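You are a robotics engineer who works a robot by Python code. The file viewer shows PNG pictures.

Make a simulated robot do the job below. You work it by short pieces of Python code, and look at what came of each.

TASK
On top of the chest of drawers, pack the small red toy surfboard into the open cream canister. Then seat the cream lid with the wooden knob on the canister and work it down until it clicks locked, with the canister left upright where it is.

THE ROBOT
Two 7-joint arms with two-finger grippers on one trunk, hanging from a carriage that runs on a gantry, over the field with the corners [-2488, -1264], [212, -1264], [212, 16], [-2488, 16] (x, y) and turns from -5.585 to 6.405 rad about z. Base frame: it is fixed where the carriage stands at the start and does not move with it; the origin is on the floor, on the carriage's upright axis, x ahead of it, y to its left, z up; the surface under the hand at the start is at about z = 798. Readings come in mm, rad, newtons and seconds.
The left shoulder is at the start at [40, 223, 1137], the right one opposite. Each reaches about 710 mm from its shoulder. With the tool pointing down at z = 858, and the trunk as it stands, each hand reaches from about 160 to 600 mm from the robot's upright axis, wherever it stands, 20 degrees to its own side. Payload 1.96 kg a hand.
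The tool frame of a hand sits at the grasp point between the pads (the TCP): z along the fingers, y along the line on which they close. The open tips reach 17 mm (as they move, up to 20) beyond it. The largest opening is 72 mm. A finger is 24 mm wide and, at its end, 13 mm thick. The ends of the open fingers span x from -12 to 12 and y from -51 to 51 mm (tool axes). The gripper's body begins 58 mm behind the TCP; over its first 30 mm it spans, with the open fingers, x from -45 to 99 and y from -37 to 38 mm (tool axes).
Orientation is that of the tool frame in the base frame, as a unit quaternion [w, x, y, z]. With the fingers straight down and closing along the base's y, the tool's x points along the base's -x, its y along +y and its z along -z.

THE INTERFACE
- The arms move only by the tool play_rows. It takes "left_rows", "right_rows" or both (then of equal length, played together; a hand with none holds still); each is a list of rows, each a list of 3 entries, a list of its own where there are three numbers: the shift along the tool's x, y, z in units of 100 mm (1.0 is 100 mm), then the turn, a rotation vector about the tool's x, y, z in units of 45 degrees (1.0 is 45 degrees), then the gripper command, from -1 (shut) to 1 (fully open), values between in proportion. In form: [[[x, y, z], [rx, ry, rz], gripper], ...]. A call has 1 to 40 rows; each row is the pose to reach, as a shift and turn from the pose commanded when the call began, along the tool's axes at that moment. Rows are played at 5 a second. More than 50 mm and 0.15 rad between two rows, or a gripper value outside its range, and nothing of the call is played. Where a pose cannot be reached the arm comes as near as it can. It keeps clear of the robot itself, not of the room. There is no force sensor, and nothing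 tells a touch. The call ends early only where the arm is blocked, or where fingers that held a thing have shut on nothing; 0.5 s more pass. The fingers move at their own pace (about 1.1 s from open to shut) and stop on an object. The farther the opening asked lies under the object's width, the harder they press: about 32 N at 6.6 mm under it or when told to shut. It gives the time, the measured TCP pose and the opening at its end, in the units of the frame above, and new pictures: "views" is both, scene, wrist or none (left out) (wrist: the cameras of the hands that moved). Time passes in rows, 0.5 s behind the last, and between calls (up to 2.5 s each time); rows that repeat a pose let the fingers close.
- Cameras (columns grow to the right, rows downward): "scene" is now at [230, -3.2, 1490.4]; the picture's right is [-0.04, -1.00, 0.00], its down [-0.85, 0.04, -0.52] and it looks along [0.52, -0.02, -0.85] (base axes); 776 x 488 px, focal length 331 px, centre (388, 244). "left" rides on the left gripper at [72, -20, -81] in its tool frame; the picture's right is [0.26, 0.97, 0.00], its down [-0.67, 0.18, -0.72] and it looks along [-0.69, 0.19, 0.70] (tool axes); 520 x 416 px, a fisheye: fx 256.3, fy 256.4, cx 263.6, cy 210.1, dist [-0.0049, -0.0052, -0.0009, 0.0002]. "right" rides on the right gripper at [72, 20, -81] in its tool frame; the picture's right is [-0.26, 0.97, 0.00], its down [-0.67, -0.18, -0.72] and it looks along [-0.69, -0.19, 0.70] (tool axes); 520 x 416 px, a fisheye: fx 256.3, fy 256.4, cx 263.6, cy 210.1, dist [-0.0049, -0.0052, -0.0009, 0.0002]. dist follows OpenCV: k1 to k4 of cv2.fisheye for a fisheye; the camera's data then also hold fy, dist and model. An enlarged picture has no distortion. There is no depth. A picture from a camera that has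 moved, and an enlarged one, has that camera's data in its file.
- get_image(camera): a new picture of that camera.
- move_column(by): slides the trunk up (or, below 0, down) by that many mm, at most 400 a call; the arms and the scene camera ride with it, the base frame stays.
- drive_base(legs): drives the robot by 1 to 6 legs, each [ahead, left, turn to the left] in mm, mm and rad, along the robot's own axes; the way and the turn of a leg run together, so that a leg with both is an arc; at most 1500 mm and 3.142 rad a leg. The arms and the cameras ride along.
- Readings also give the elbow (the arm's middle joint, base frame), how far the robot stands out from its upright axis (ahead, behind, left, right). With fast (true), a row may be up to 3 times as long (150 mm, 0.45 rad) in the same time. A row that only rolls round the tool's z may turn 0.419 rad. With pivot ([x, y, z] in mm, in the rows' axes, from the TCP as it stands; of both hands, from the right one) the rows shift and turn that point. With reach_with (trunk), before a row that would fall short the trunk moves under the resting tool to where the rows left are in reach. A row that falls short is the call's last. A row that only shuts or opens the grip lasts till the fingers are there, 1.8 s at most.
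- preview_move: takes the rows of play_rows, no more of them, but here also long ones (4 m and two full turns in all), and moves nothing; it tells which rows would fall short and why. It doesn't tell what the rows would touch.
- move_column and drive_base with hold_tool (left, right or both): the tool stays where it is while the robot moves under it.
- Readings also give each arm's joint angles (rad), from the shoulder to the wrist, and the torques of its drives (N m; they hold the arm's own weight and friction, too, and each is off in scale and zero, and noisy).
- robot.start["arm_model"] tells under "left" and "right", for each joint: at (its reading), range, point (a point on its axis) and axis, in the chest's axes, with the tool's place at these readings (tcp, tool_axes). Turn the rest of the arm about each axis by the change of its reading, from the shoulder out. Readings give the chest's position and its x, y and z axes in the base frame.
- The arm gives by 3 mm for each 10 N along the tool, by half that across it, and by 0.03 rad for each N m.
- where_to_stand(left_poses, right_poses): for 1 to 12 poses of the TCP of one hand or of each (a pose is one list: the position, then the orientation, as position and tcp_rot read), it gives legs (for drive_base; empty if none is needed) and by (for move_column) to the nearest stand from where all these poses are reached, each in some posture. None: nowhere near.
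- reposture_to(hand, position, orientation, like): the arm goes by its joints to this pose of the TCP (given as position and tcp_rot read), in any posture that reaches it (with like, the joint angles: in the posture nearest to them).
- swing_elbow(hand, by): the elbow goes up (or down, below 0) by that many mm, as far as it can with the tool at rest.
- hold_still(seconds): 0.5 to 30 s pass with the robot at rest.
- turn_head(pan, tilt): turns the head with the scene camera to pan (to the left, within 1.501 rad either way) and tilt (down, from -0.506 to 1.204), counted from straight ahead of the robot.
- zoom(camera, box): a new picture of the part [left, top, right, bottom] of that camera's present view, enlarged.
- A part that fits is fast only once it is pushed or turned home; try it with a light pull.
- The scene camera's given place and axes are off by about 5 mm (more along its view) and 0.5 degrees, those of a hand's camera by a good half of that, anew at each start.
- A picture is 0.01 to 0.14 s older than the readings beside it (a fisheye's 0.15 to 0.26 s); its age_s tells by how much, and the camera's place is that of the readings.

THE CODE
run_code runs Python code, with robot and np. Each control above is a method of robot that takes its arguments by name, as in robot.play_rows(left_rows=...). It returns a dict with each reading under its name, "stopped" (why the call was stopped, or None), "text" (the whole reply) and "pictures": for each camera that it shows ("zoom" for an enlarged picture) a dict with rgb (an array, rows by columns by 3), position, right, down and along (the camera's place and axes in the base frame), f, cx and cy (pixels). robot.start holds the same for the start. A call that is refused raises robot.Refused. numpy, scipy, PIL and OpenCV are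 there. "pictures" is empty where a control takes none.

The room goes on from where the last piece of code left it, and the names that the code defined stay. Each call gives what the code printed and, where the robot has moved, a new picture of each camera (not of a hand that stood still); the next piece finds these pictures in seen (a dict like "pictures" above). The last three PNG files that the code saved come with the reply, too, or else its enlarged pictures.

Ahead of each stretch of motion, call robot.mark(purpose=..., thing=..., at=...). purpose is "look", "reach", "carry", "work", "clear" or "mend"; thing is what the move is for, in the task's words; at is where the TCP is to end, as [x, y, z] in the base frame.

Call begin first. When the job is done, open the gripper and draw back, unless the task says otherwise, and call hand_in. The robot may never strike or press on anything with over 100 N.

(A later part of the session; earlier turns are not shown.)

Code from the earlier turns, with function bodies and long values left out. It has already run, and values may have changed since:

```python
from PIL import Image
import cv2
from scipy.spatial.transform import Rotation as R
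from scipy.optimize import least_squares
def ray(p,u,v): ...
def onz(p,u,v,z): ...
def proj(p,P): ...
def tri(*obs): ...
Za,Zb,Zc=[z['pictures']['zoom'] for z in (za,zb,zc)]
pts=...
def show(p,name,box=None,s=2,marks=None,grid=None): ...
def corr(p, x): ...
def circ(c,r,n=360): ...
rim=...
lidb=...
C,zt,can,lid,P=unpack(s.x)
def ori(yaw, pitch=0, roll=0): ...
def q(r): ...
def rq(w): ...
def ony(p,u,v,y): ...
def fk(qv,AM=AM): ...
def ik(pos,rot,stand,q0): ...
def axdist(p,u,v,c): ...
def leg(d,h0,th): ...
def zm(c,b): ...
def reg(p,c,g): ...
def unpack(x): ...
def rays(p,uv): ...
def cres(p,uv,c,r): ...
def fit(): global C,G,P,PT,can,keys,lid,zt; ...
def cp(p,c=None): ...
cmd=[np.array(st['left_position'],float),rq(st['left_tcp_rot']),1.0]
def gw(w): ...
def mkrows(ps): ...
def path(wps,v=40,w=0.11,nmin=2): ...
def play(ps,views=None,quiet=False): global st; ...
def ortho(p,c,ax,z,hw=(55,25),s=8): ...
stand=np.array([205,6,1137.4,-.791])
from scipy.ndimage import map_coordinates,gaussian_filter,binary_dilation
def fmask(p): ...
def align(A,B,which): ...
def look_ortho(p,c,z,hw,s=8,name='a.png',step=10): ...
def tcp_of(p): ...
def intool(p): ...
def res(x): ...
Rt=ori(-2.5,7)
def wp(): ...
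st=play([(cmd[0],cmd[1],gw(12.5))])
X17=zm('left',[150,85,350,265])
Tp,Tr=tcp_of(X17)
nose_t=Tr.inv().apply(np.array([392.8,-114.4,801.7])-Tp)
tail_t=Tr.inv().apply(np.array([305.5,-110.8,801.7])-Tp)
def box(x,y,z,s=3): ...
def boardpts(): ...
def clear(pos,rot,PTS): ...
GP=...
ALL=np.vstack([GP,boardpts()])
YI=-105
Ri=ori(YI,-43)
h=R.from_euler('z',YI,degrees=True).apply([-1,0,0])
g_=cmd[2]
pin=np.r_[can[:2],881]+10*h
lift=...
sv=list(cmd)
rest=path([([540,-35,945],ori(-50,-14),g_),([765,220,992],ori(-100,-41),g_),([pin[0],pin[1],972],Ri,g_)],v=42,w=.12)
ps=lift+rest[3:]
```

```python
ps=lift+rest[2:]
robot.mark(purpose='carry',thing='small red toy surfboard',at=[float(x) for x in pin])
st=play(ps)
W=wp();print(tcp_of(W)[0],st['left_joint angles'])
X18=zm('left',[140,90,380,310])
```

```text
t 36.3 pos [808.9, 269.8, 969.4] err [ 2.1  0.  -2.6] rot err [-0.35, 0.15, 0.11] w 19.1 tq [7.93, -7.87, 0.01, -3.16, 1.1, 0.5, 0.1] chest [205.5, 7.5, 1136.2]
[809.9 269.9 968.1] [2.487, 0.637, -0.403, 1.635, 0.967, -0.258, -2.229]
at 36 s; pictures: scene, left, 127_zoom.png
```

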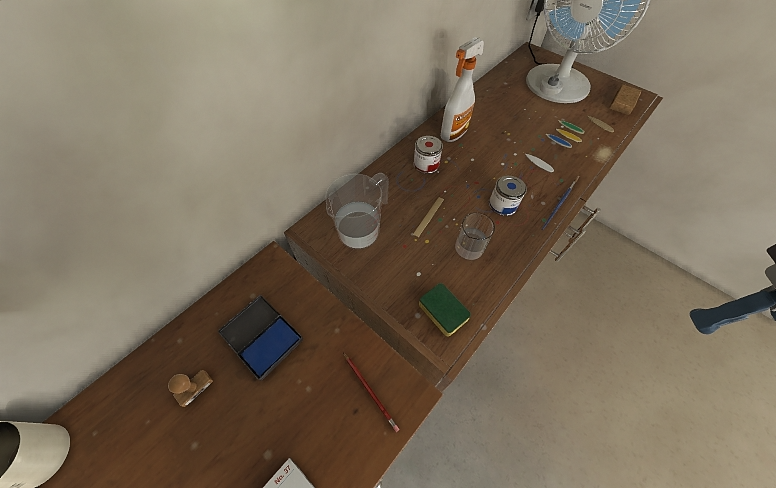

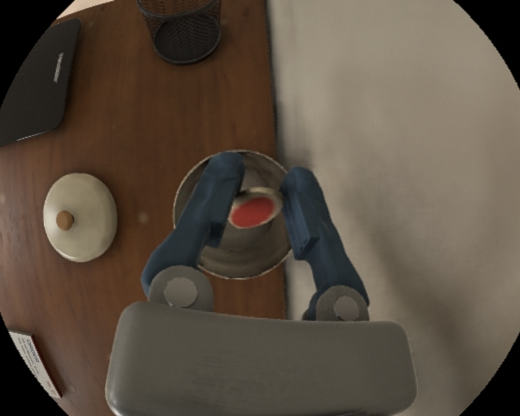

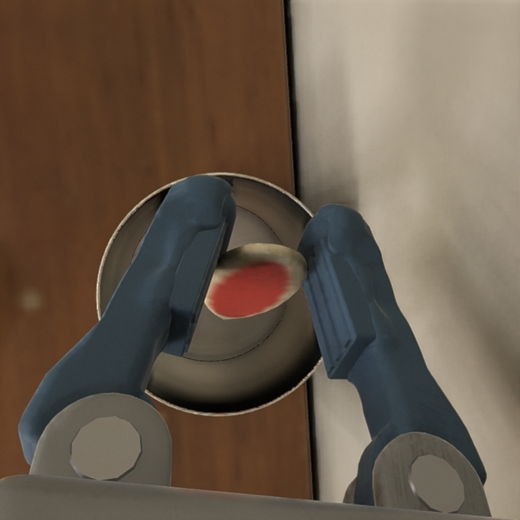

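```python
W18=W;reg(X18,1,9);reg(W18,1,9)
X19=zm('left',[30,160,135,275]);reg(X19,1,9)
G=np.vstack([G,np.zeros((1,6))])
uv=[(96.5,295),(103,255),(125,216),(160,189),(230,173),(270,184),(303,206),(318,367),(285,397),(245,413),(205,415),(160,401)]
s=least_squares(lambda x:cres(cp(X18),uv,np.r_[x[:2],can[2]],x[2]),[804,260,47]);print(s.x,s.fun)
s=least_squares(lambda x:cres(cp(X18),uv,x,can[3]),[804,260,895]);print(s.x,s.fun)
print('spotD',onz(cp(X18),29,300,zt),PT['spotD'])
Tp,Tr=tcp_of(X18);piv=Tp+Tr.apply([-6,0,5]);o,d=ray(cp(X18),222,320)
ts=np.arange(100,220,.2);X=o+ts[:,None]*d;i=np.argmin(abs(np.linalg.norm(X-piv,axis=1)-65));print('pivot',piv,'nose',X[i],Tr.inv().apply(X[i]-Tp))
show(X18,'a.png',None,2,marks=[(proj(cp(X18),circ(can[:3],can[3],120)),(255,0,0))])
show(X19,'b.png',None,2,marks=[(proj(cp(X19),circ(np.r_[lid[:2],zt],lid[2],120)),(255,0,0))])
```

```text
[806.4 257.6  47.7] [ 0.   0.2  0.3 -0.2  0.1 -0.2 -0.2  0.5  0.2 -0.1 -0.3 -0.3]
[806.4 257.7 895.6] [ 0.   0.2  0.3 -0.2  0.1 -0.2 -0.2  0.4  0.2 -0.1 -0.3 -0.3]
spotD [706.2 255.7 799.2] [703.5 256.8 799.3]
pivot [809.6 268.9 960.4] nose [804.4 249.1 898.6] [-62.9   0.   36.5]
at 36 s; pictures: a.png, b.png
```

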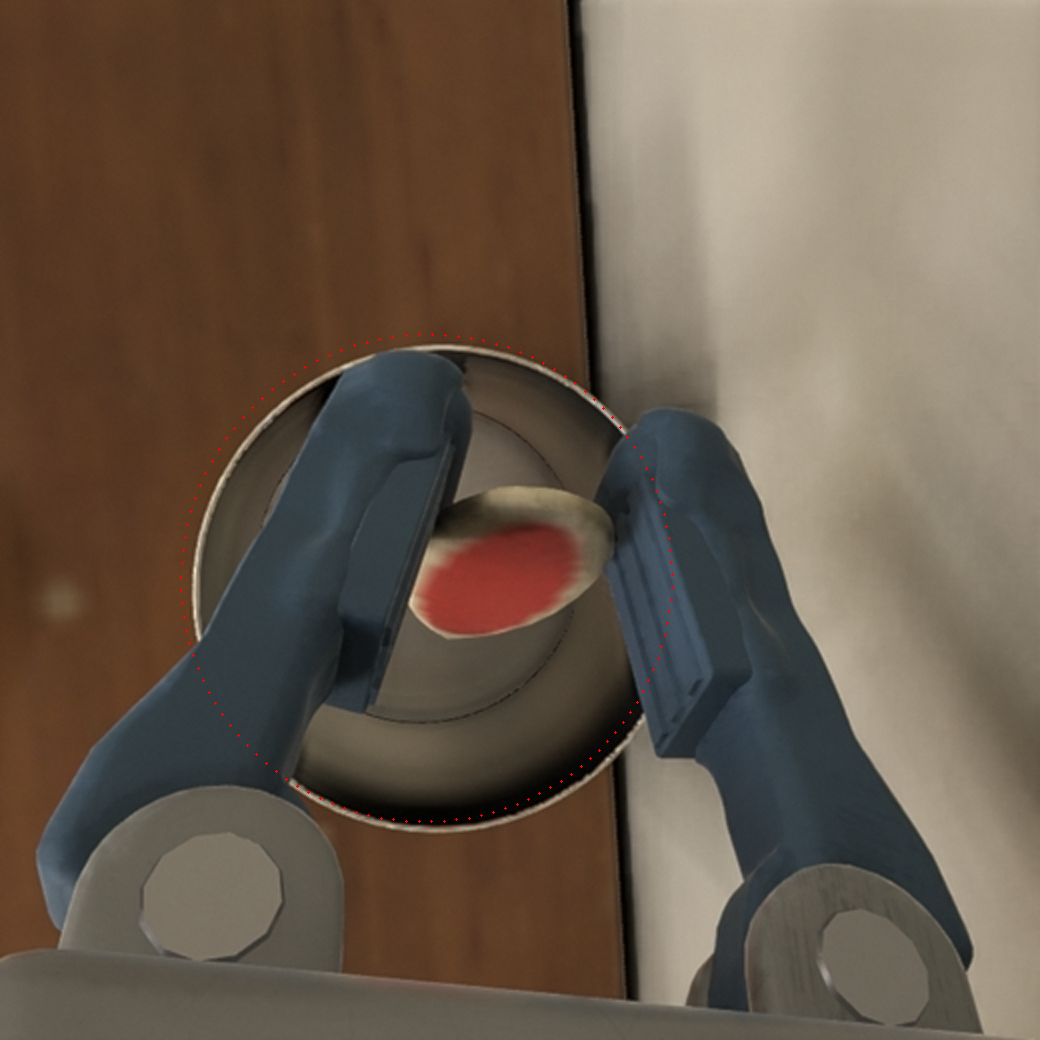

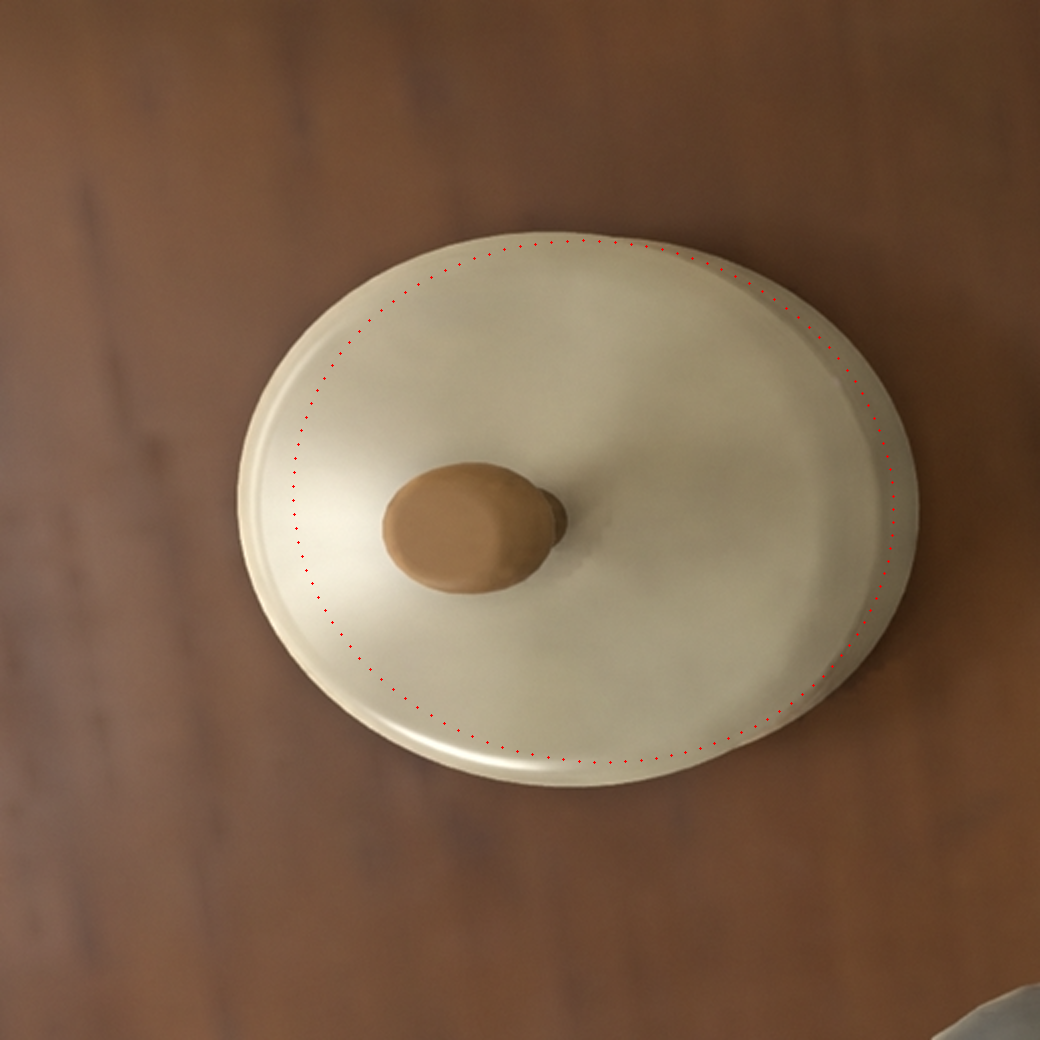

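```python
rim[id(X18)]=(X18,uv);pts['spotD'].append((X18,29,300))
lidb[id(X19)]=(X19,[(360,130),(410,158),(445,200),(459,252),(452,298),(430,337)])
fit()
nose_t=np.array([-62.9,0,36.5]);tail_t=np.array([13.2,0,-5.6]);ALL=np.vstack([GP,boardpts()])
for tilt in (30,35,40):
    print(tilt,[(off,round(clear(np.r_[can[:2],874]+off*h,ori(YI,-tilt),ALL)[0],1)) for off in range(4,16,2)])
print(least_squares(lambda x:cres(cp(X18,1),uv,x,can[3]),[804,260,895]).x-tcp_of(X18)[0]+cmd[0])
```

```text
81.85958222055974 403
[[ 1.   3.5 -0.6]
 [ 1.6 -3.3 -0.3]
 [-1.6 -0.1  5.1]] [[-0.11, 0.23, 0.25], [-0.03, 0.08, 0.51], [0.24, 0.34, 0.14]]
798.3737661242385 [805.7 258.6 894.3  47.5] [622.9 262.6  50.6]
{'btip': array([ 476.2, -160.7,  800.8]), 'ptip': array([ 535.5, -218.1,  801.9]), 'spotA': array([ 377.6, -169.3,  798.4]), 'spotB': array([508.9,  -7.7, 798.4]), 'dark': array([ 442.4, -158.9,  798.4]), 'cardc': array([475.5, -31.7, 808.7]), 'cardd': array([399.3, -31.3, 806.8]), 'knob': array([622.2, 262.3, 838.8]), 'spotD': array([705.1, 255.9, 798.4]), 'spotC': array([ 537.3, -126. ,  798.4]), 'spotE': array([768.4, 180.1, 798.4]), 'btail': array([ 408.3, -106.5,  802.8])}
[[-0.1 -0.1  0.1]
 [ 0.2  0.1  0.4]
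 [-0.1 -0.   0.2]
 [ 0.1  0.2 -0.1]
 [-0.  -0.1  0.2]
 [ 0.1  0.2 -0.2]
 [-0.5 -0.  -0.6]
 [-0.2  0.1 -0.2]
 [-0.3 -0.   0.6]
 [-0.3 -0.4 -0.1]] [[0.05, -0.03, 0.02], [-0.06, 0.11, 0.05], [0.03, 0.03, 0.02], [-0.06, 0.05, -0.0], [-0.01, -0.03, -0.03], [-0.0, 0.07, 0.07], [-0.0, -0.01, 0.04], [0.04, -0.05, 0.0], [0.01, -0.03, -0.02], [0.02, -0.07, -0.03]]
[1.2 0.8 0.7 1.2 0.1 0.8 0.7 0.3]
30 [(4, np.float64(6.1)), (6, np.float64(7.2)), (8, np.float64(7.5)), (10, np.float64(6.2)), (12, np.float64(4.8)), (14, np.float64(3.3))]
35 [(4, np.float64(4.2)), (6, np.float64(5.2)), (8, np.float64(6.3)), (10, np.float64(5.9)), (12, np.float64(4.5)), (14, np.float64(3.1))]
40 [(4, np.float64(2.1)), (6, np.float64(3.0)), (8, np.float64(4.1)), (10, np.float64(4.5)), (12, np.float64(4.4)), (14, np.float64(3.0))]
[803.  257.8 898.7]
at 36 s; pictures: none, as the robot has not moved
```

```python
pin=np.r_[803,258,876.5]+8*h;Ri=ori(YI,-32)
robot.mark(purpose='carry',thing='small red toy surfboard',at=[float(x) for x in pin])
st=play(path([(np.r_[pin[:2],925],Ri,g_),(pin,Ri,g_)],v=20))
W=wp();print(tcp_of(W)[0]);X20=zm('left',[110,70,400,330])
```

```text
t 38.1 pos [806.5, 266.2, 872.5] err [ 1.4  0.5 -4. ] rot err [-0.3, 0.02, 0.03] w 19.1 tq [7.72, -7.32, 0.78, -3.05, 0.88, 0.42, 0.07] chest [205.5, 7.5, 1136.5]
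[806.9 267.9 873. ]
at 38 s; pictures: scene, left, 132_zoom.png
```

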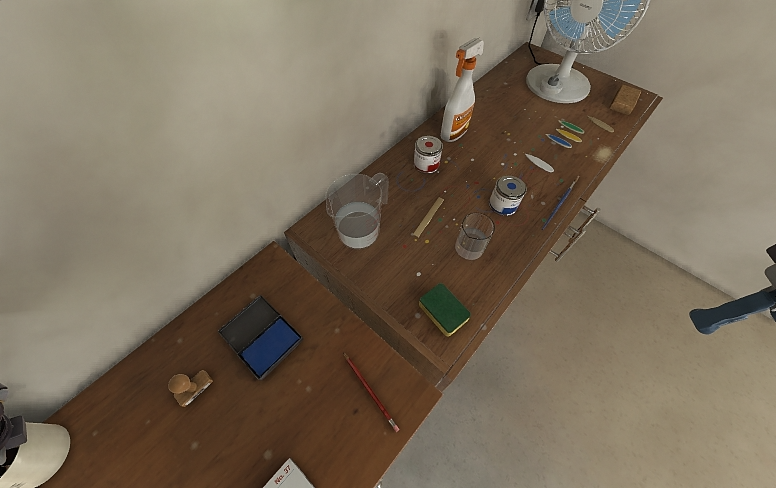

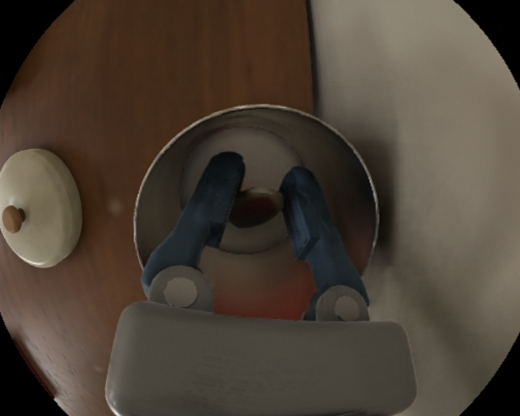

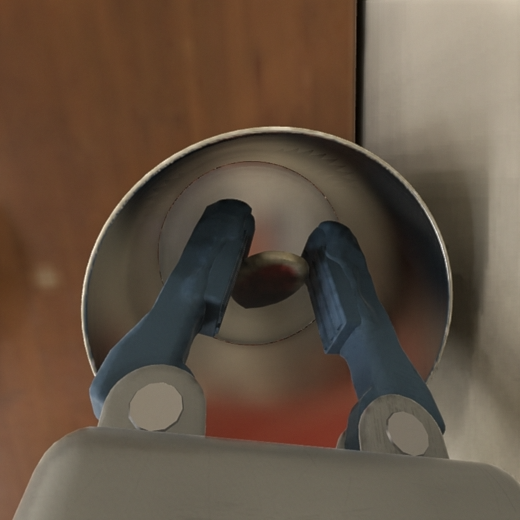

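```python
W20=W;X21=zm('left',[0,135,130,280])
robot.mark(purpose='clear',thing='small red toy surfboard',at=[float(pin[0]),float(pin[1]),940])
go=gw(31);cmd[2]=go
st=play([(cmd[0],cmd[1],go)]*2+path([(np.r_[pin[:2],940],Ri,go)],v=22))
W22=wp();print(tcp_of(W22)[0]);X22=zm('left',[150,110,350,310])
```

```text
t 40.3 pos [806.3, 266.5, 938.0] err [ 1.2  0.8 -2. ] rot err [-0.38, -0.05, 0.01] w 31.4 tq [7.05, -9.64, 0.9, -3.66, 0.97, 0.3, 0.04] chest [205.5, 7.5, 1136.5]
[806.6 266.  937.9]
at 40 s; pictures: scene, left, 134_zoom.png, 137_zoom.png
```

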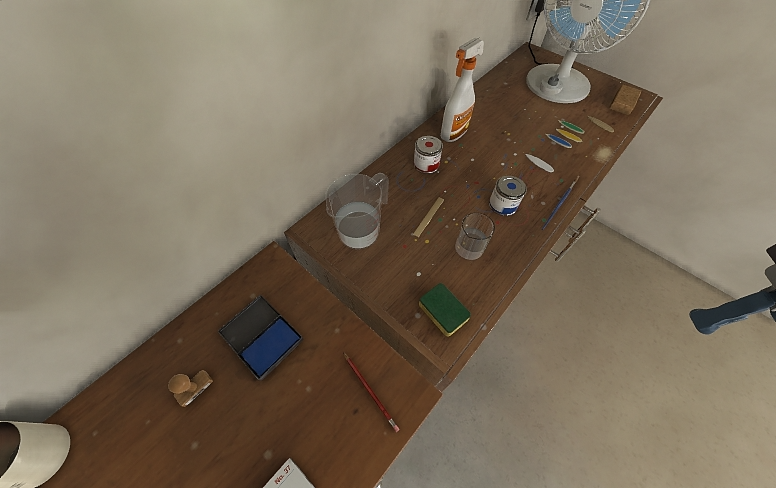

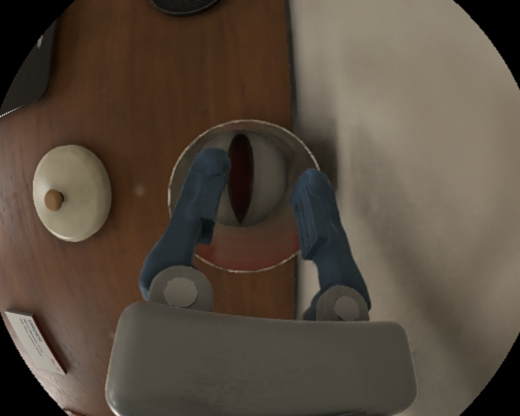

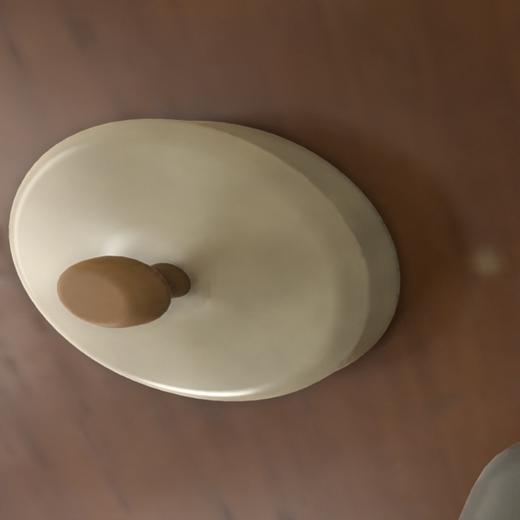

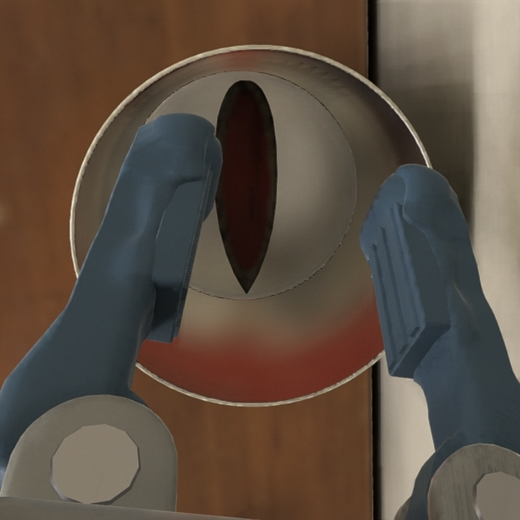

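```python
reg(X20,1,10);reg(X21,1,10);reg(X22,1,11);X23=zm('left',[20,135,155,255]);reg(X23,1,11)
rim[id(X20)]=(X20,[(81.5,305),(91,252),(121,198),(170,155),(230,131),(280,126.5),(340,137),(400,173),(440,233),(452.5,295),(443,350),(89,362)])
rim[id(X22)]=(X22,[(70,225),(79,167),(110,110),(165,66),(215,49),(260,44.5),(320,57),(380,93),(420,143),(77,275),(160,381),(205,401),(255,406.5),(320,394),(370,365)])
pts['spotD']+= [(X20,46,275),(X21,486,263)]
lidb[id(X21)]=(X21,[(250,127),(300,146),(350,181),(385,226),(400,280),(388,325)])
fit()
top=[(X19,[(119,247),(133,195),(175,148),(230,122),(135,312),(185,365),(250,391)]),(X21,[(9,225),(22,175),(65,137),(120,121),(25,285),(80,350),(160,392),(230,401)]),(Zc,[(219,255),(236,190),(290,128),(350,97),(410,88),(480,105),(530,147),(230,300)])]
s=least_squares(lambda x:np.concatenate([cres(cp(p),uv,x[:3],x[3]) for p,uv in top]),[622,262,810,51]);print('top',s.x,s.fun)
print('knob top',tri((cp(X19),223,264),(cp(X21),93,296),(cp(Zc),357,180)))
kn=[(X19,[(191,264),(205,240),(238,231),(268,245),(276,266),(262,288),(235,297),(205,288)]),(X21,[(57,287),(72,264),(110,256),(150,268),(171,297),(155,320),(115,328),(75,314)]),(Zc,[(324,188),(338,162),(365,154),(390,166),(397,188),(385,212),(358,221),(333,210)])]
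def kres(x):
    r=[]
    for p,uv in kn:
        o,d=rays(cp(p),uv);S=np.array([1,1,x[3]/x[4]]);o2=(o-x[:3])*S;d2=d*S;d2/=np.linalg.norm(d2,axis=1)[:,None]
        r+=list(np.linalg.norm(np.cross(d2,o2),axis=1)-x[3])
    return np.array(r)
s=least_squares(kres,[622,262,833,10,7]);print('knob',s.x,s.fun);knob=s.x
for z in (814,817,820,823): print(z,onz(cp(X21),191,283,z),onz(cp(X19),283.5,260,z))
```

```text
90.45691692880848 454
[[ 0.9  3.6 -0.7]
 [ 1.6 -3.1 -0.4]
 [-1.5 -0.1  5.2]] [[-0.11, 0.22, 0.2], [0.02, 0.11, 0.48], [0.23, 0.39, 0.12]]
798.8607665843557 [804.9 258.7 894.8  47.5] [622.3 262.6  50.6]
{'btip': array([ 476. , -160.6,  801.2]), 'ptip': array([ 535.4, -217.9,  802.4]), 'spotA': array([ 377.6, -169.2,  798.9]), 'spotB': array([508.6,  -7.6, 798.9]), 'dark': array([ 442.3, -158.8,  798.9]), 'cardc': array([475.2, -31.6, 809.1]), 'cardd': array([399.2, -31.3, 807.1]), 'knob': array([621.7, 262.4, 839.3]), 'spotD': array([704.5, 256.1, 798.9]), 'spotC': array([ 537. , -125.8,  798.9]), 'spotE': array([767.7, 180.2, 798.9]), 'btail': array([ 408.2, -106.5,  803.1])}
[[-0.1 -0.1  0.1]
 [ 0.2  0.1  0.2]
 [-0.1 -0.   0.2]
 [ 0.1  0.2 -0.1]
 [-0.  -0.1  0.1]
 [ 0.1  0.2 -0.3]
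 [-0.5 -0.1 -0.8]
 [-0.2  0.1 -0.4]
 [-0.3  0.1  0.5]
 [-0.9 -0.4 -0.3]
 [ 0.1  0.6  0. ]
 [ 0.5 -0.8  1.1]] [[0.05, -0.03, 0.02], [-0.08, 0.09, 0.06], [0.03, 0.04, 0.01], [-0.06, 0.05, -0.0], [-0.0, -0.01, -0.04], [-0.0, 0.07, 0.06], [-0.0, -0.01, 0.04], [0.03, -0.05, 0.0], [0.0, -0.02, -0.02], [0.02, -0.12, -0.02], [-0.03, -0.01, -0.01], [0.06, 0.03, 0.01]]
[1.2 0.6 0.6 1.2 0.1 0.6 0.7 0.2]
top [622.8 263.1 816.4  49.2] [-0.6 -0.5 -0.3  0.4 -0.6 -0.4 -0.  -0.   0.2  0.1  0.  -0.1  0.5  1.
  0.2  0.3 -0.1  0.   0.1 -0.3 -0.8  0.4  0.5]
knob top (array([622.5, 263.3, 841.7]), [np.float64(0.7477749733879389), np.float64(0.428139239098991), np.float64(0.6306379258781815)])
knob [622.6 263.  837.2  10.8   7.3] [-0.1  0.1  0.5  0.3  0.1 -0.4 -0.5 -0.5  0.   0.1 -0.3 -0.7 -0.1  0.4
  0.4 -0.1 -0.1  0.3  0.2 -0.1  0.   0.6  0.3 -0.4]
814 [616.6 259.1 814. ] [621.7 262.3 814. ]
817 [619.9 259.7 817. ] [623.7 262.4 817. ]
820 [623.1 260.3 820. ] [625.6 262.6 820. ]
823 [626.3 261.  823. ] [627.5 262.8 823. ]
at 40 s; pictures: 139_zoom.png
```

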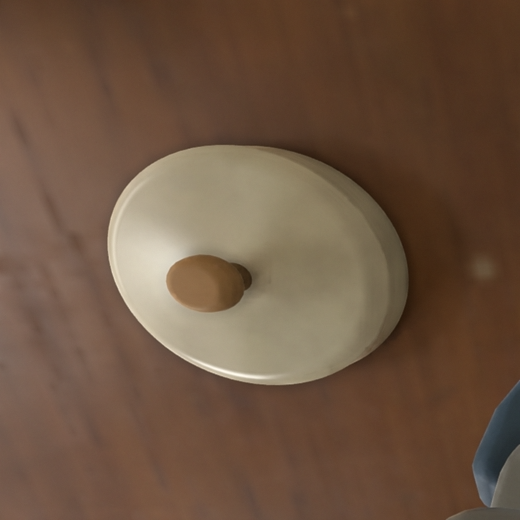

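```python
Rl=ori(-90)
ps=path([([735,264,945],ori(-98,-15),gw(38)),([640,263,915],ori(-91,-2),gw(44)),([621.5,262.5,882],Rl,gw(44))],v=36)
print(len(ps),[np.round(clear(p_,r_,GP)) for p_,r_,_ in ps])
print(robot.preview_move(left_rows=mkrows(ps+[(np.array([621.5,262.5,846]),Rl,0),(np.array([621.5,262.5,900]),Rl,0),(np.array([700,262.5,965]),Rl,0),(np.array([805,259,965]),Rl,0),(np.array([805,259,905]),Rl,0)]))['text'])
robot.mark(purpose='reach',thing='cream lid with the wooden knob',at=[622.5,263,845])
st=play(ps)
W24=wp();print(tcp_of(W24)[0],np.degrees((tcp_of(W24)[1]*Rl.inv()).as_rotvec()).round(2).tolist());X24=zm('left',[170,50,370,230])
```

```text
10 [array([28., 22.]), array([27., 32.]), array([29., 51.]), array([29., 73.]), array([31., 98.]), array([ 50., 132.]), array([ 77., 165.]), array([ 96., 187.]), array([104., 196.]), array([105., 198.])]
every row is in reach
t 42.7 pos [623.8, 261.0, 880.8] err [ 2.3 -1.5 -1.2] rot err [-0.08, -0.08, -0.16] w 43.1 tq [2.38, -8.51, -0.83, -1.06, 0.06, 0.13, 0.03] chest [205.5, 7.4, 1136.7]
[623.1 261.5 880.3] [-0.07, -0.03, -0.18]
at 43 s; pictures: scene, left, 143_zoom.png
```

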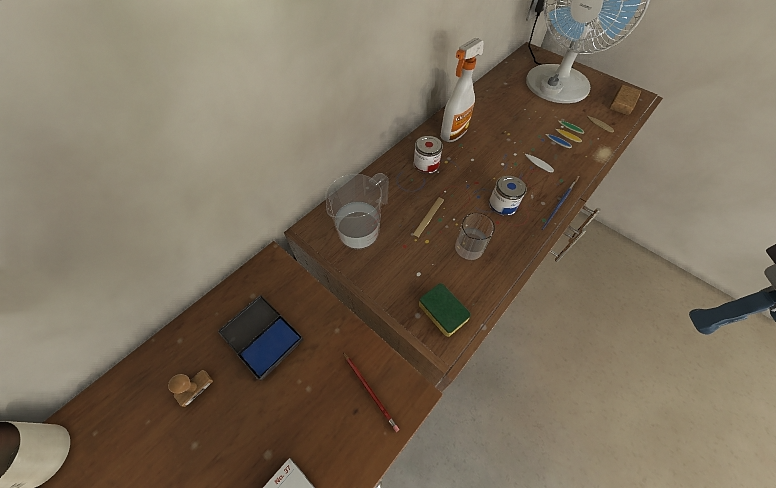

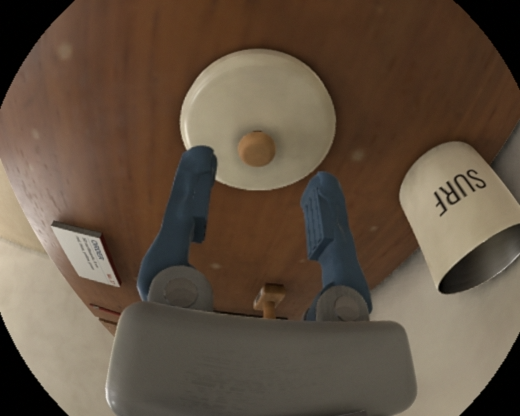

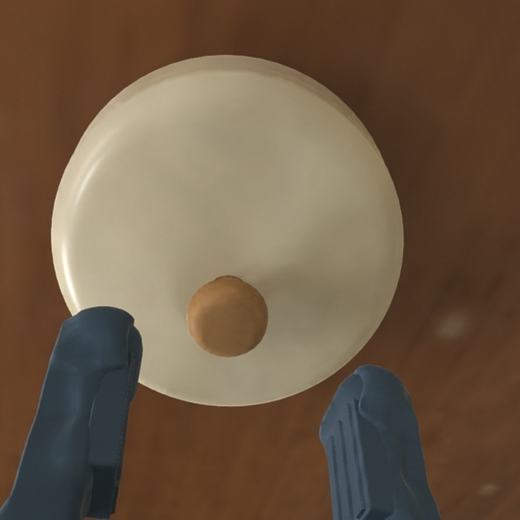

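```python
reg(X24,1,12);reg(W24,1,12)
lidb[id(X24)]=(X24,[(100,112),(135,80),(180,61),(225,55),(275,63),(325,87),(362,124)])
pts['spotD'].append((X24,452,326));pts['spotE'].append((X24,487,490))
fit()
kn.append((X24,[(187,317),(198,290),(256,288),(268.5,317),(257,345),(228,357),(199,346)]))
s=least_squares(kres,[622,262,833,10,7]);print('knob',s.x,s.fun);knob=s.x
top.append((X24,[(51,235),(62,295),(160,394),(230,406),(300,392),(360,351),(395,290),(404,235)]))
s=least_squares(lambda x:np.concatenate([cres(cp(p),uv,x[:3],x[3]) for p,uv in top]),[622,262,810,51]);print('top',s.x,s.fun)
print(onz(cp(X24,1),228,317,knob[2]), least_squares(lambda x:cres(cp(X24,1),lidb[id(X24)][1],np.r_[x,zt+.5],lid[2]),[622,262]).x)
```

```text
93.20957758179264 473
[[ 1.2  3.4 -1.5]
 [ 1.5 -2.8 -1.5]
 [-1.6  0.2  4.6]] [[-0.1, 0.22, 0.2], [0.01, 0.11, 0.46], [0.23, 0.4, 0.13]]
800.072715356843 [804.3 258.4 895.9  47.5] [621.8 262.1  50.5]
{'btip': array([ 475.7, -160.7,  802.5]), 'ptip': array([ 534.9, -218. ,  803.7]), 'spotA': array([ 377.3, -169.3,  800.1]), 'spotB': array([508.2,  -7.9, 800.1]), 'dark': array([ 441.9, -159. ,  800.1]), 'cardc': array([474.8, -31.8, 810.3]), 'cardd': array([398.8, -31.5, 808.3]), 'knob': array([621.2, 262. , 840.4]), 'spotD': array([703.9, 255.7, 800.1]), 'spotC': array([ 536.6, -126. ,  800.1]), 'spotE': array([767. , 179.8, 800.1]), 'btail': array([ 407.9, -106.7,  804.3])}
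[[-0.1 -0.1  0.1]
 [ 0.1  0.1  0.3]
 [-0.1  0.   0.2]
 [ 0.1  0.2 -0.1]
 [-0.2 -0.1  0.2]
 [ 0.1  0.1 -0.3]
 [-0.5 -0.2 -0.8]
 [-0.3  0.3 -0.2]
 [-0.3  0.2  0.6]
 [-1.  -0.4 -0.4]
 [-0.1  0.9  0. ]
 [ 0.3 -0.6  1.1]
 [ 0.7 -0.3 -0.4]] [[0.05, -0.03, 0.02], [-0.08, 0.09, 0.07], [0.02, 0.04, 0.01], [-0.06, 0.05, -0.0], [-0.02, -0.03, -0.04], [0.01, 0.07, 0.07], [0.01, -0.01, 0.04], [0.02, -0.06, 0.01], [-0.01, -0.03, -0.02], [0.02, -0.14, -0.03], [-0.04, -0.03, -0.02], [0.05, 0.02, 0.0], [0.03, 0.07, -0.0]]
[1.  0.5 0.6 1.  0.1 0.5 0.6 0.2]
knob [622.  262.6 838.5  10.7   7.4] [-0.2  0.1  0.5  0.3  0.1 -0.4 -0.5 -0.6  0.   0.1 -0.3 -0.7 -0.1  0.4
  0.4 -0.2 -0.1  0.4  0.2 -0.1 -0.   0.6  0.2 -0.4 -0.   0.1  0.1 -0.3
 -0.1  0.2  0.3]
top [622.  262.7 817.4  49.3] [-0.8 -0.7 -0.4  0.3 -0.7 -0.5 -0.1 -0.   0.2  0.  -0.  -0.   0.6  1.1
  0.2  0.2  0.   0.3  0.5  0.1 -0.6  0.4  0.2  0.4  0.3  0.4 -0.4 -0.5
 -0.2 -0.4  0.1]
[621.1 262.3 838.5] [621.  261.2]
at 43 s; pictures: none, as the robot has not moved
```

```python
pg=np.array([620,263,847.3])
st=play(path([(pg,Rl,gw(44))],v=14)+[(pg,Rl,-1)])
W25=wp();print(tcp_of(W25)[0]);X25=zm('left',[140,60,380,290])
```

```text
t 44.7 pos [620.8, 262.7, 844.7] err [ 0.8 -0.3 -2.6] rot err [-0.16, -0.0, -0.16] w 17.5 tq [3.1, -8.05, -1.24, -0.84, 0.16, 0.17, 0.07] chest [205.5, 7.5, 1136.4]
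[623.  262.6 846.3]
at 45 s; pictures: scene, left, 147_zoom.png
```

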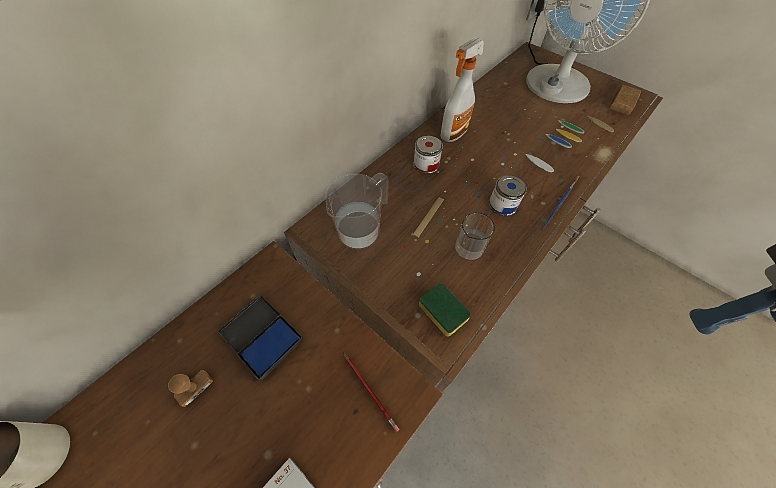

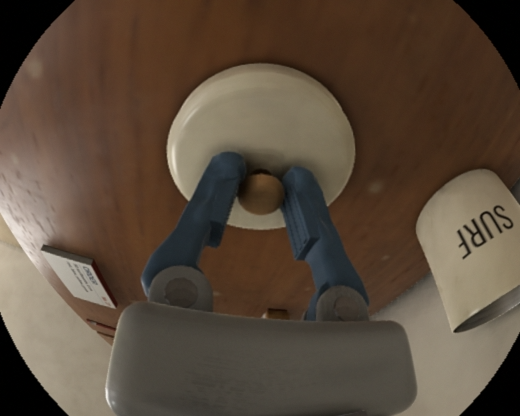

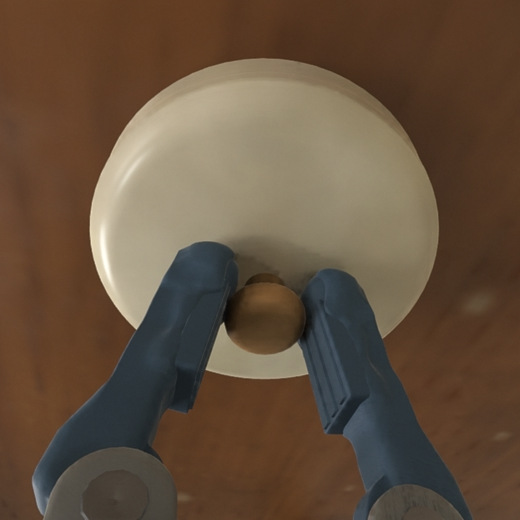

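```python
print('back edge',onz(cp(X22),367.5,40,zt),onz(cp(X22),372,400,zt),'wall',onz(cp(X22),377,40,zt),onz(cp(X22),381,400,zt))
robot.mark(purpose='carry',thing='cream lid with the wooden knob',at=[804,258,943])
r_=robot.turn_head(pan=0.75,tilt=1.0)
ps=path([([622,263,900],Rl,-1),([665,262,968],Rl,-1),([735,260,982],Rl,-1),([795,258.5,975],Rl,-1)],v=34)
print(len(ps),[p[0] for p in ps])
st=play(ps)
W26=wp();print(tcp_of(W26)[0],np.degrees((tcp_of(W26)[1]*Rl.inv()).as_rotvec()).round(2).tolist());X26=zm('left',[140,20,380,260])
```

```text
back edge [858.6 315.1 800.1] [858.4 154.2 800.1] wall [862.5 315.  800.1] [862.8 153.7 800.1]
11 [array([620. , 263. , 853.6]), array([620.5, 263. , 871.9]), array([622. , 263. , 899.9]), array([632.5, 262.8, 932. ]), array([653.4, 262.3, 959.9]), array([677.8, 261.7, 972.8]), array([710.5, 260.7, 980.1]), array([743.6, 259.8, 981.9]), array([772. , 259.1, 979.6]), array([789.3, 258.6, 976.4]), array([795. , 258.5, 975. ])]
t 48.9 pos [793.8, 257.9, 973.5] err [-1.2 -0.6 -1.5] rot err [-0.16, -0.0, -0.16] w 16.9 tq [6.09, -9.34, -1.63, -4.39, 0.2, 0.09, 0.03] chest [206.5, 6.8, 1138.0]
[795.7 258.4 973. ] [-0.09, 0.01, -0.14]
at 49 s; pictures: scene, left, 152_zoom.png
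```

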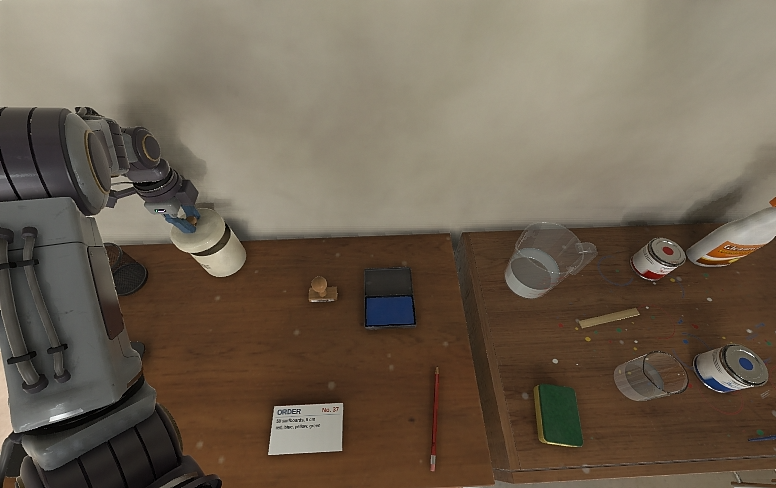

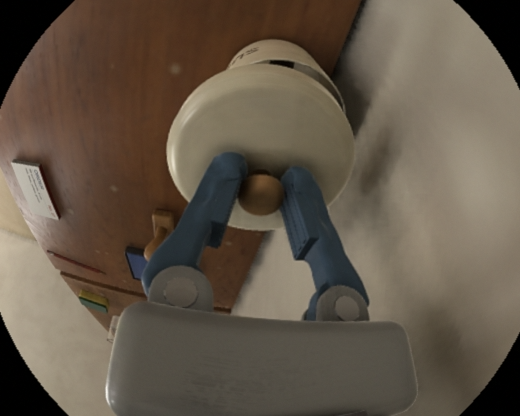

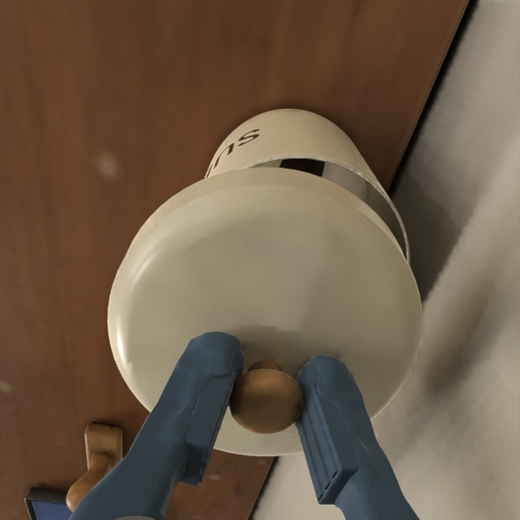

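```python
def edges(p,c,r,angs,w=6,sign=-1,ch=1,sg=.8):
    gI=gaussian_filter(p['rgb'][...,ch].astype(float),sg);out=[]
    for a in np.radians(angs):
        d=np.array([np.cos(a),np.sin(a),0]);t=np.array([-d[1],d[0],0]);X=np.array(c)+r*d
        u0,u1,u2=proj(p,np.array([X,X+t*.5,X+d*.5]));tt=(u1-u0)/np.linalg.norm(u1-u0);n=np.array([tt[1],-tt[0]]);n*=np.sign(n@(u2-u0))
        s_=np.arange(-w,w,.1);U=u0+s_[:,None]*n;v=map_coordinates(gI,[U[:,1],U[:,0]],order=3,mode='nearest')
        out.append(U[np.argmax(sign*np.gradient(v))])
    return np.array(out)
def fitxy(p,uv,z,r,x0): 
    s=least_squares(lambda x:cres(p,uv,np.r_[x,z],r),x0,loss='soft_l1',f_scale=.2);return s.x,np.std(s.fun)
def lidpose(X,draw=None):
    p=cp(X,1);Tp,Tr=tcp_of(X)
    cb=Tp+Tr.apply([0,0,46]);ct=Tp+Tr.apply([0,0,29.5])
    eb=edges(p,cb,50.5,np.arange(70,140,3),w=5);et=edges(p,ct,49.4,np.r_[np.arange(165,215,3),np.arange(272,292,2)],w=5)
    b=fitxy(p,eb,cb[2],50.5,cb[:2]);t=fitxy(p,et,ct[2],49.4,ct[:2])
    print('lid bottom rel',(b[0]-cb[:2]).round(2).tolist(),round(b[1],2),'top rel',(t[0]-ct[:2]).round(2).tolist(),round(t[1],2))
    return eb,et
lidpose(X25);eb,et=lidpose(X26)
p=cp(X26,1)
ec=edges(p,np.r_[can[:2],zt+1],can[3],np.arange(55,150,3),w=7);print('can base',fitxy(p,ec,zt+1,can[3],can[:2]))
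er=edges(p,can[:3],can[3],np.arange(25,55,2),w=6);print('can rim',fitxy(p,np.vstack([er,[(250,163.5),(290,156),(330,161.5)]]),can[2],can[3],can[:2]))
X26b=zm('left',[140,60,380,290])
show(X26,'a.png',None,2,marks=[(eb,(255,0,0)),(et,(0,255,0)),(ec,(0,0,255)),(er,(255,255,0))])
Image.fromarray(cv2.resize(np.dstack([X25['rgb'][...,1],X26b['rgb'][...,1],X26b['rgb'][...,1]]),None,fx=2,fy=2)).save('b.png')
V3=zm('scene',[150,195,260,285]);Image.fromarray(V3['rgb']).save('c.png')
```

```text
lid bottom rel [0.29, -1.08] 0.08 top rel [-0.45, -2.91] 0.27
lid bottom rel [0.03, -1.14] 0.84 top rel [-1.04, -0.37] 0.99
can base (array([807.6, 258.8]), np.float64(0.11250580799162051))
can rim (array([805. , 257.9]), np.float64(1.475492815615847))
at 49 s; pictures: a.png, b.png, c.png
```

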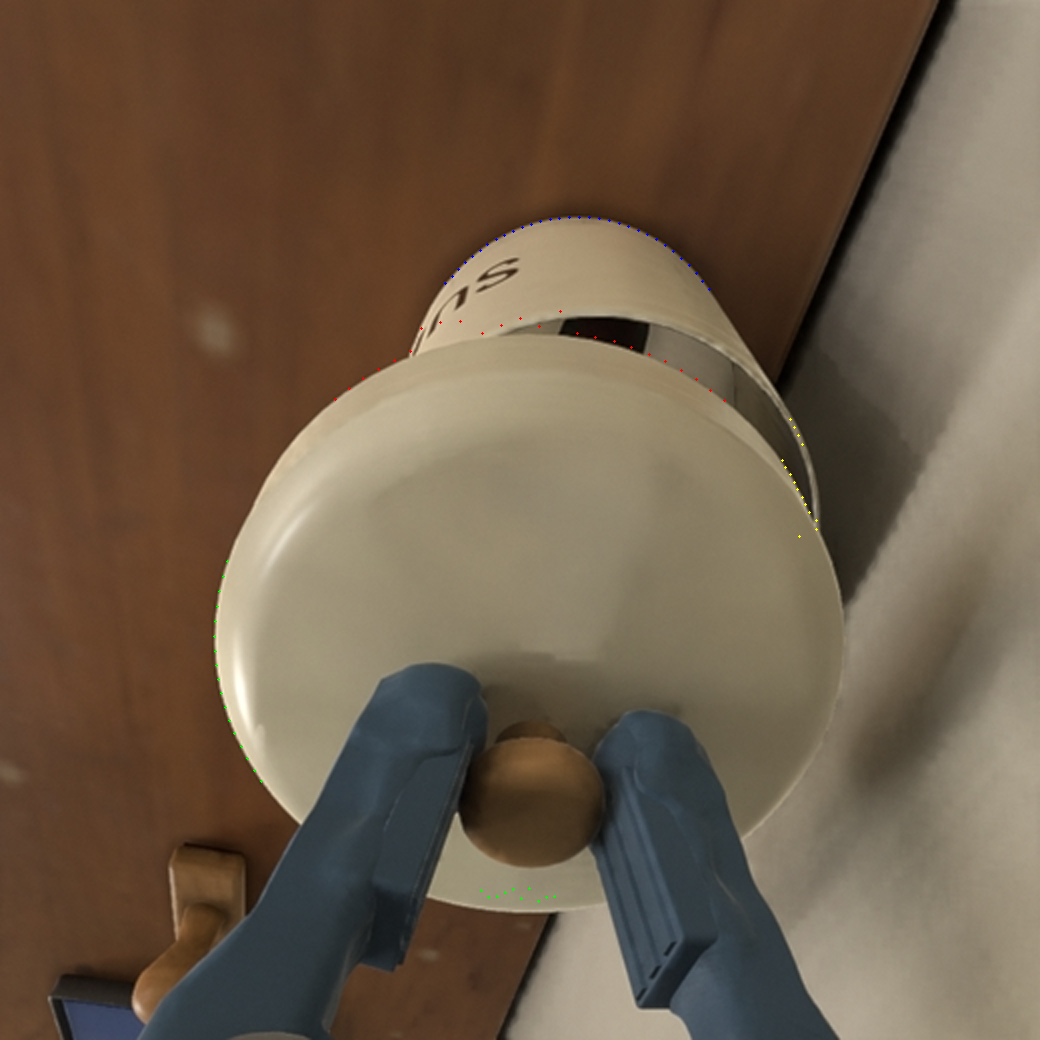

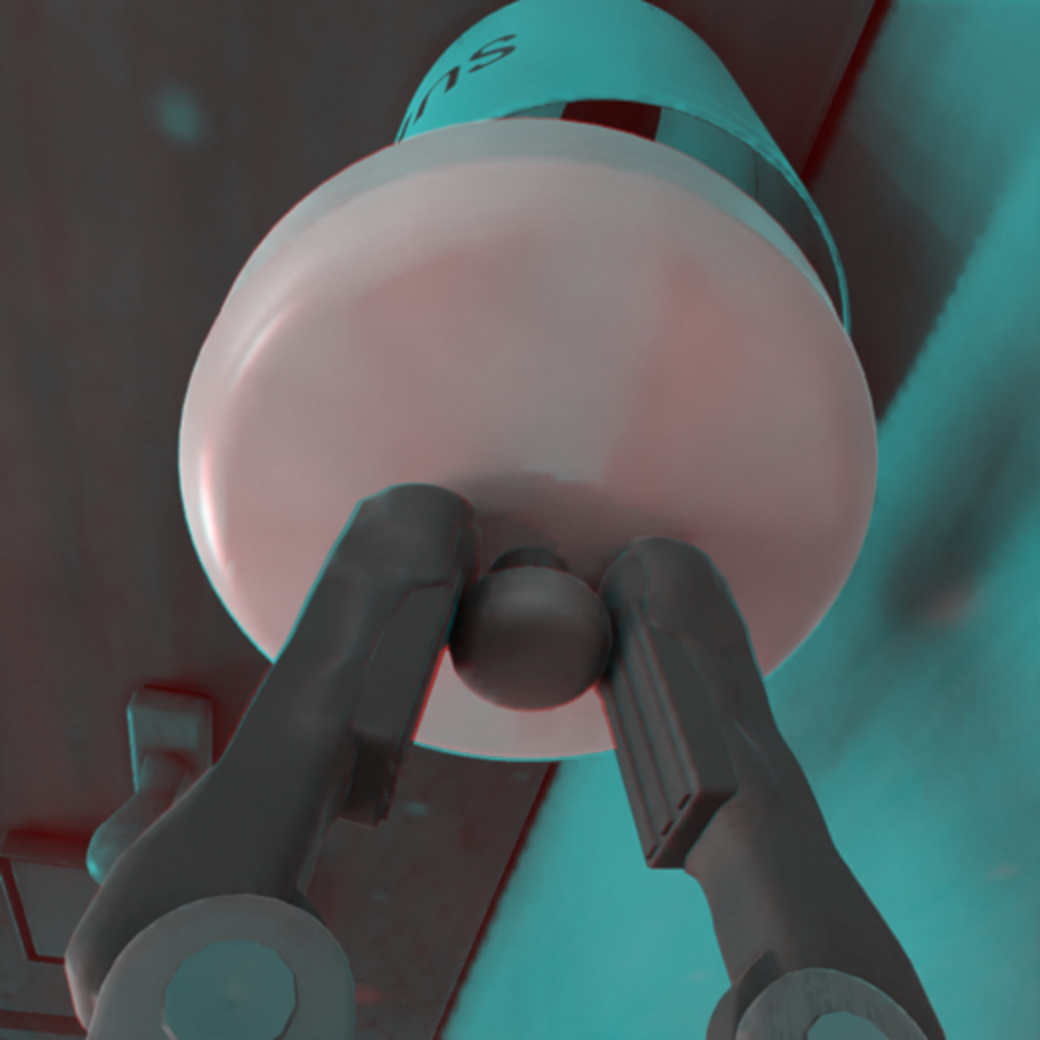

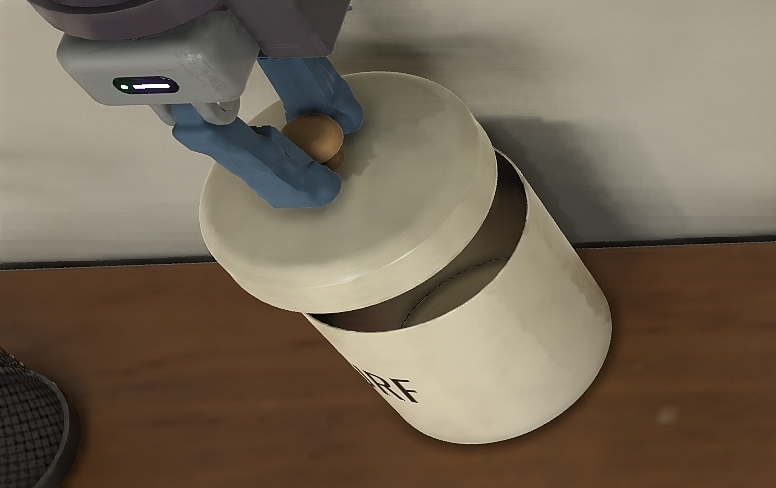

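```python
er=edges(p,np.r_[807.5,258.8,can[2]],can[3],np.arange(18,52,2),w=2.5)
er=np.vstack([er,np.array([(560,315.5),(600,313),(660,319.5),(411,352),(421,328)])/2])
print('rim',fitxy(p,er,can[2],can[3],can[:2]))
ps_=cp(V3,0)
rr=[(310,319),(345,331),(390,331),(430,321),(470,298),(505,262),(524,225),(527,195),(515,165)]
a_=fitxy(ps_,rr,can[2],can[3],can[:2]);print('scene rim',a_)
eb_=edges(ps_,np.r_[a_[0],zt+1],can[3],np.arange(150,290,5),w=8);print('scene base',fitxy(ps_,eb_,zt+1,can[3],can[:2]))
lb=[(235,283),(265,303),(305,313),(350,310),(395,295),(435,272),(470,237),(491,200),(497,170)]
print('scene lid',fitxy(ps_,lb,973-46,50.5,can[:2]))
print('spotD',onz(p,108,165,zt),PT['spotD'])
```

```text
rim (array([807.4, 258.8]), np.float64(1.6091512393784806))
scene rim (array([802.8, 258.5]), np.float64(0.3826656551575972))
scene base (array([803.6, 258.8]), np.float64(0.11587206841520185))
scene lid (array([795.9, 259.9]), np.float64(0.2844365915434228))
spotD [707.9 256.3 800.1] [703.9 255.7 800.1]
at 49 s; pictures: none, as the robot has not moved
```

```python
X27=zm('left',[0,130,140,250])
K=['spotB','cardc','cardd','spotC','spotD','spotE','ptip']
show(W26,'a.png',[0,0,300,330],3,marks=[(proj(cp(W26,1),np.array([PT[k] for k in K])),(0,255,0))],grid=20)
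show(X27,'b.png',None,2,marks=[(proj(cp(X27,1),np.array([PT[k] for k in K])),(0,255,0))],grid=20)
print('knob',tri((p,266,401),(ps_,313,139)))
show(V3,'c.png',[170,50,640,460],2,marks=[(proj(ps_,circ([792,257.3,927],50.5,120)),(255,0,0)),(proj(ps_,circ([792,257.3,944],49.3,120)),(0,255,0)),(proj(ps_,circ([803.6,258.8,895.5],47.5,120)),(0,0,255))])
```

```text
knob (array([795.9, 257.4, 966.5]), [np.float64(0.39846668423710213), np.float64(0.3984666842369705)])
at 49 s; pictures: a.png, b.png, c.png
```

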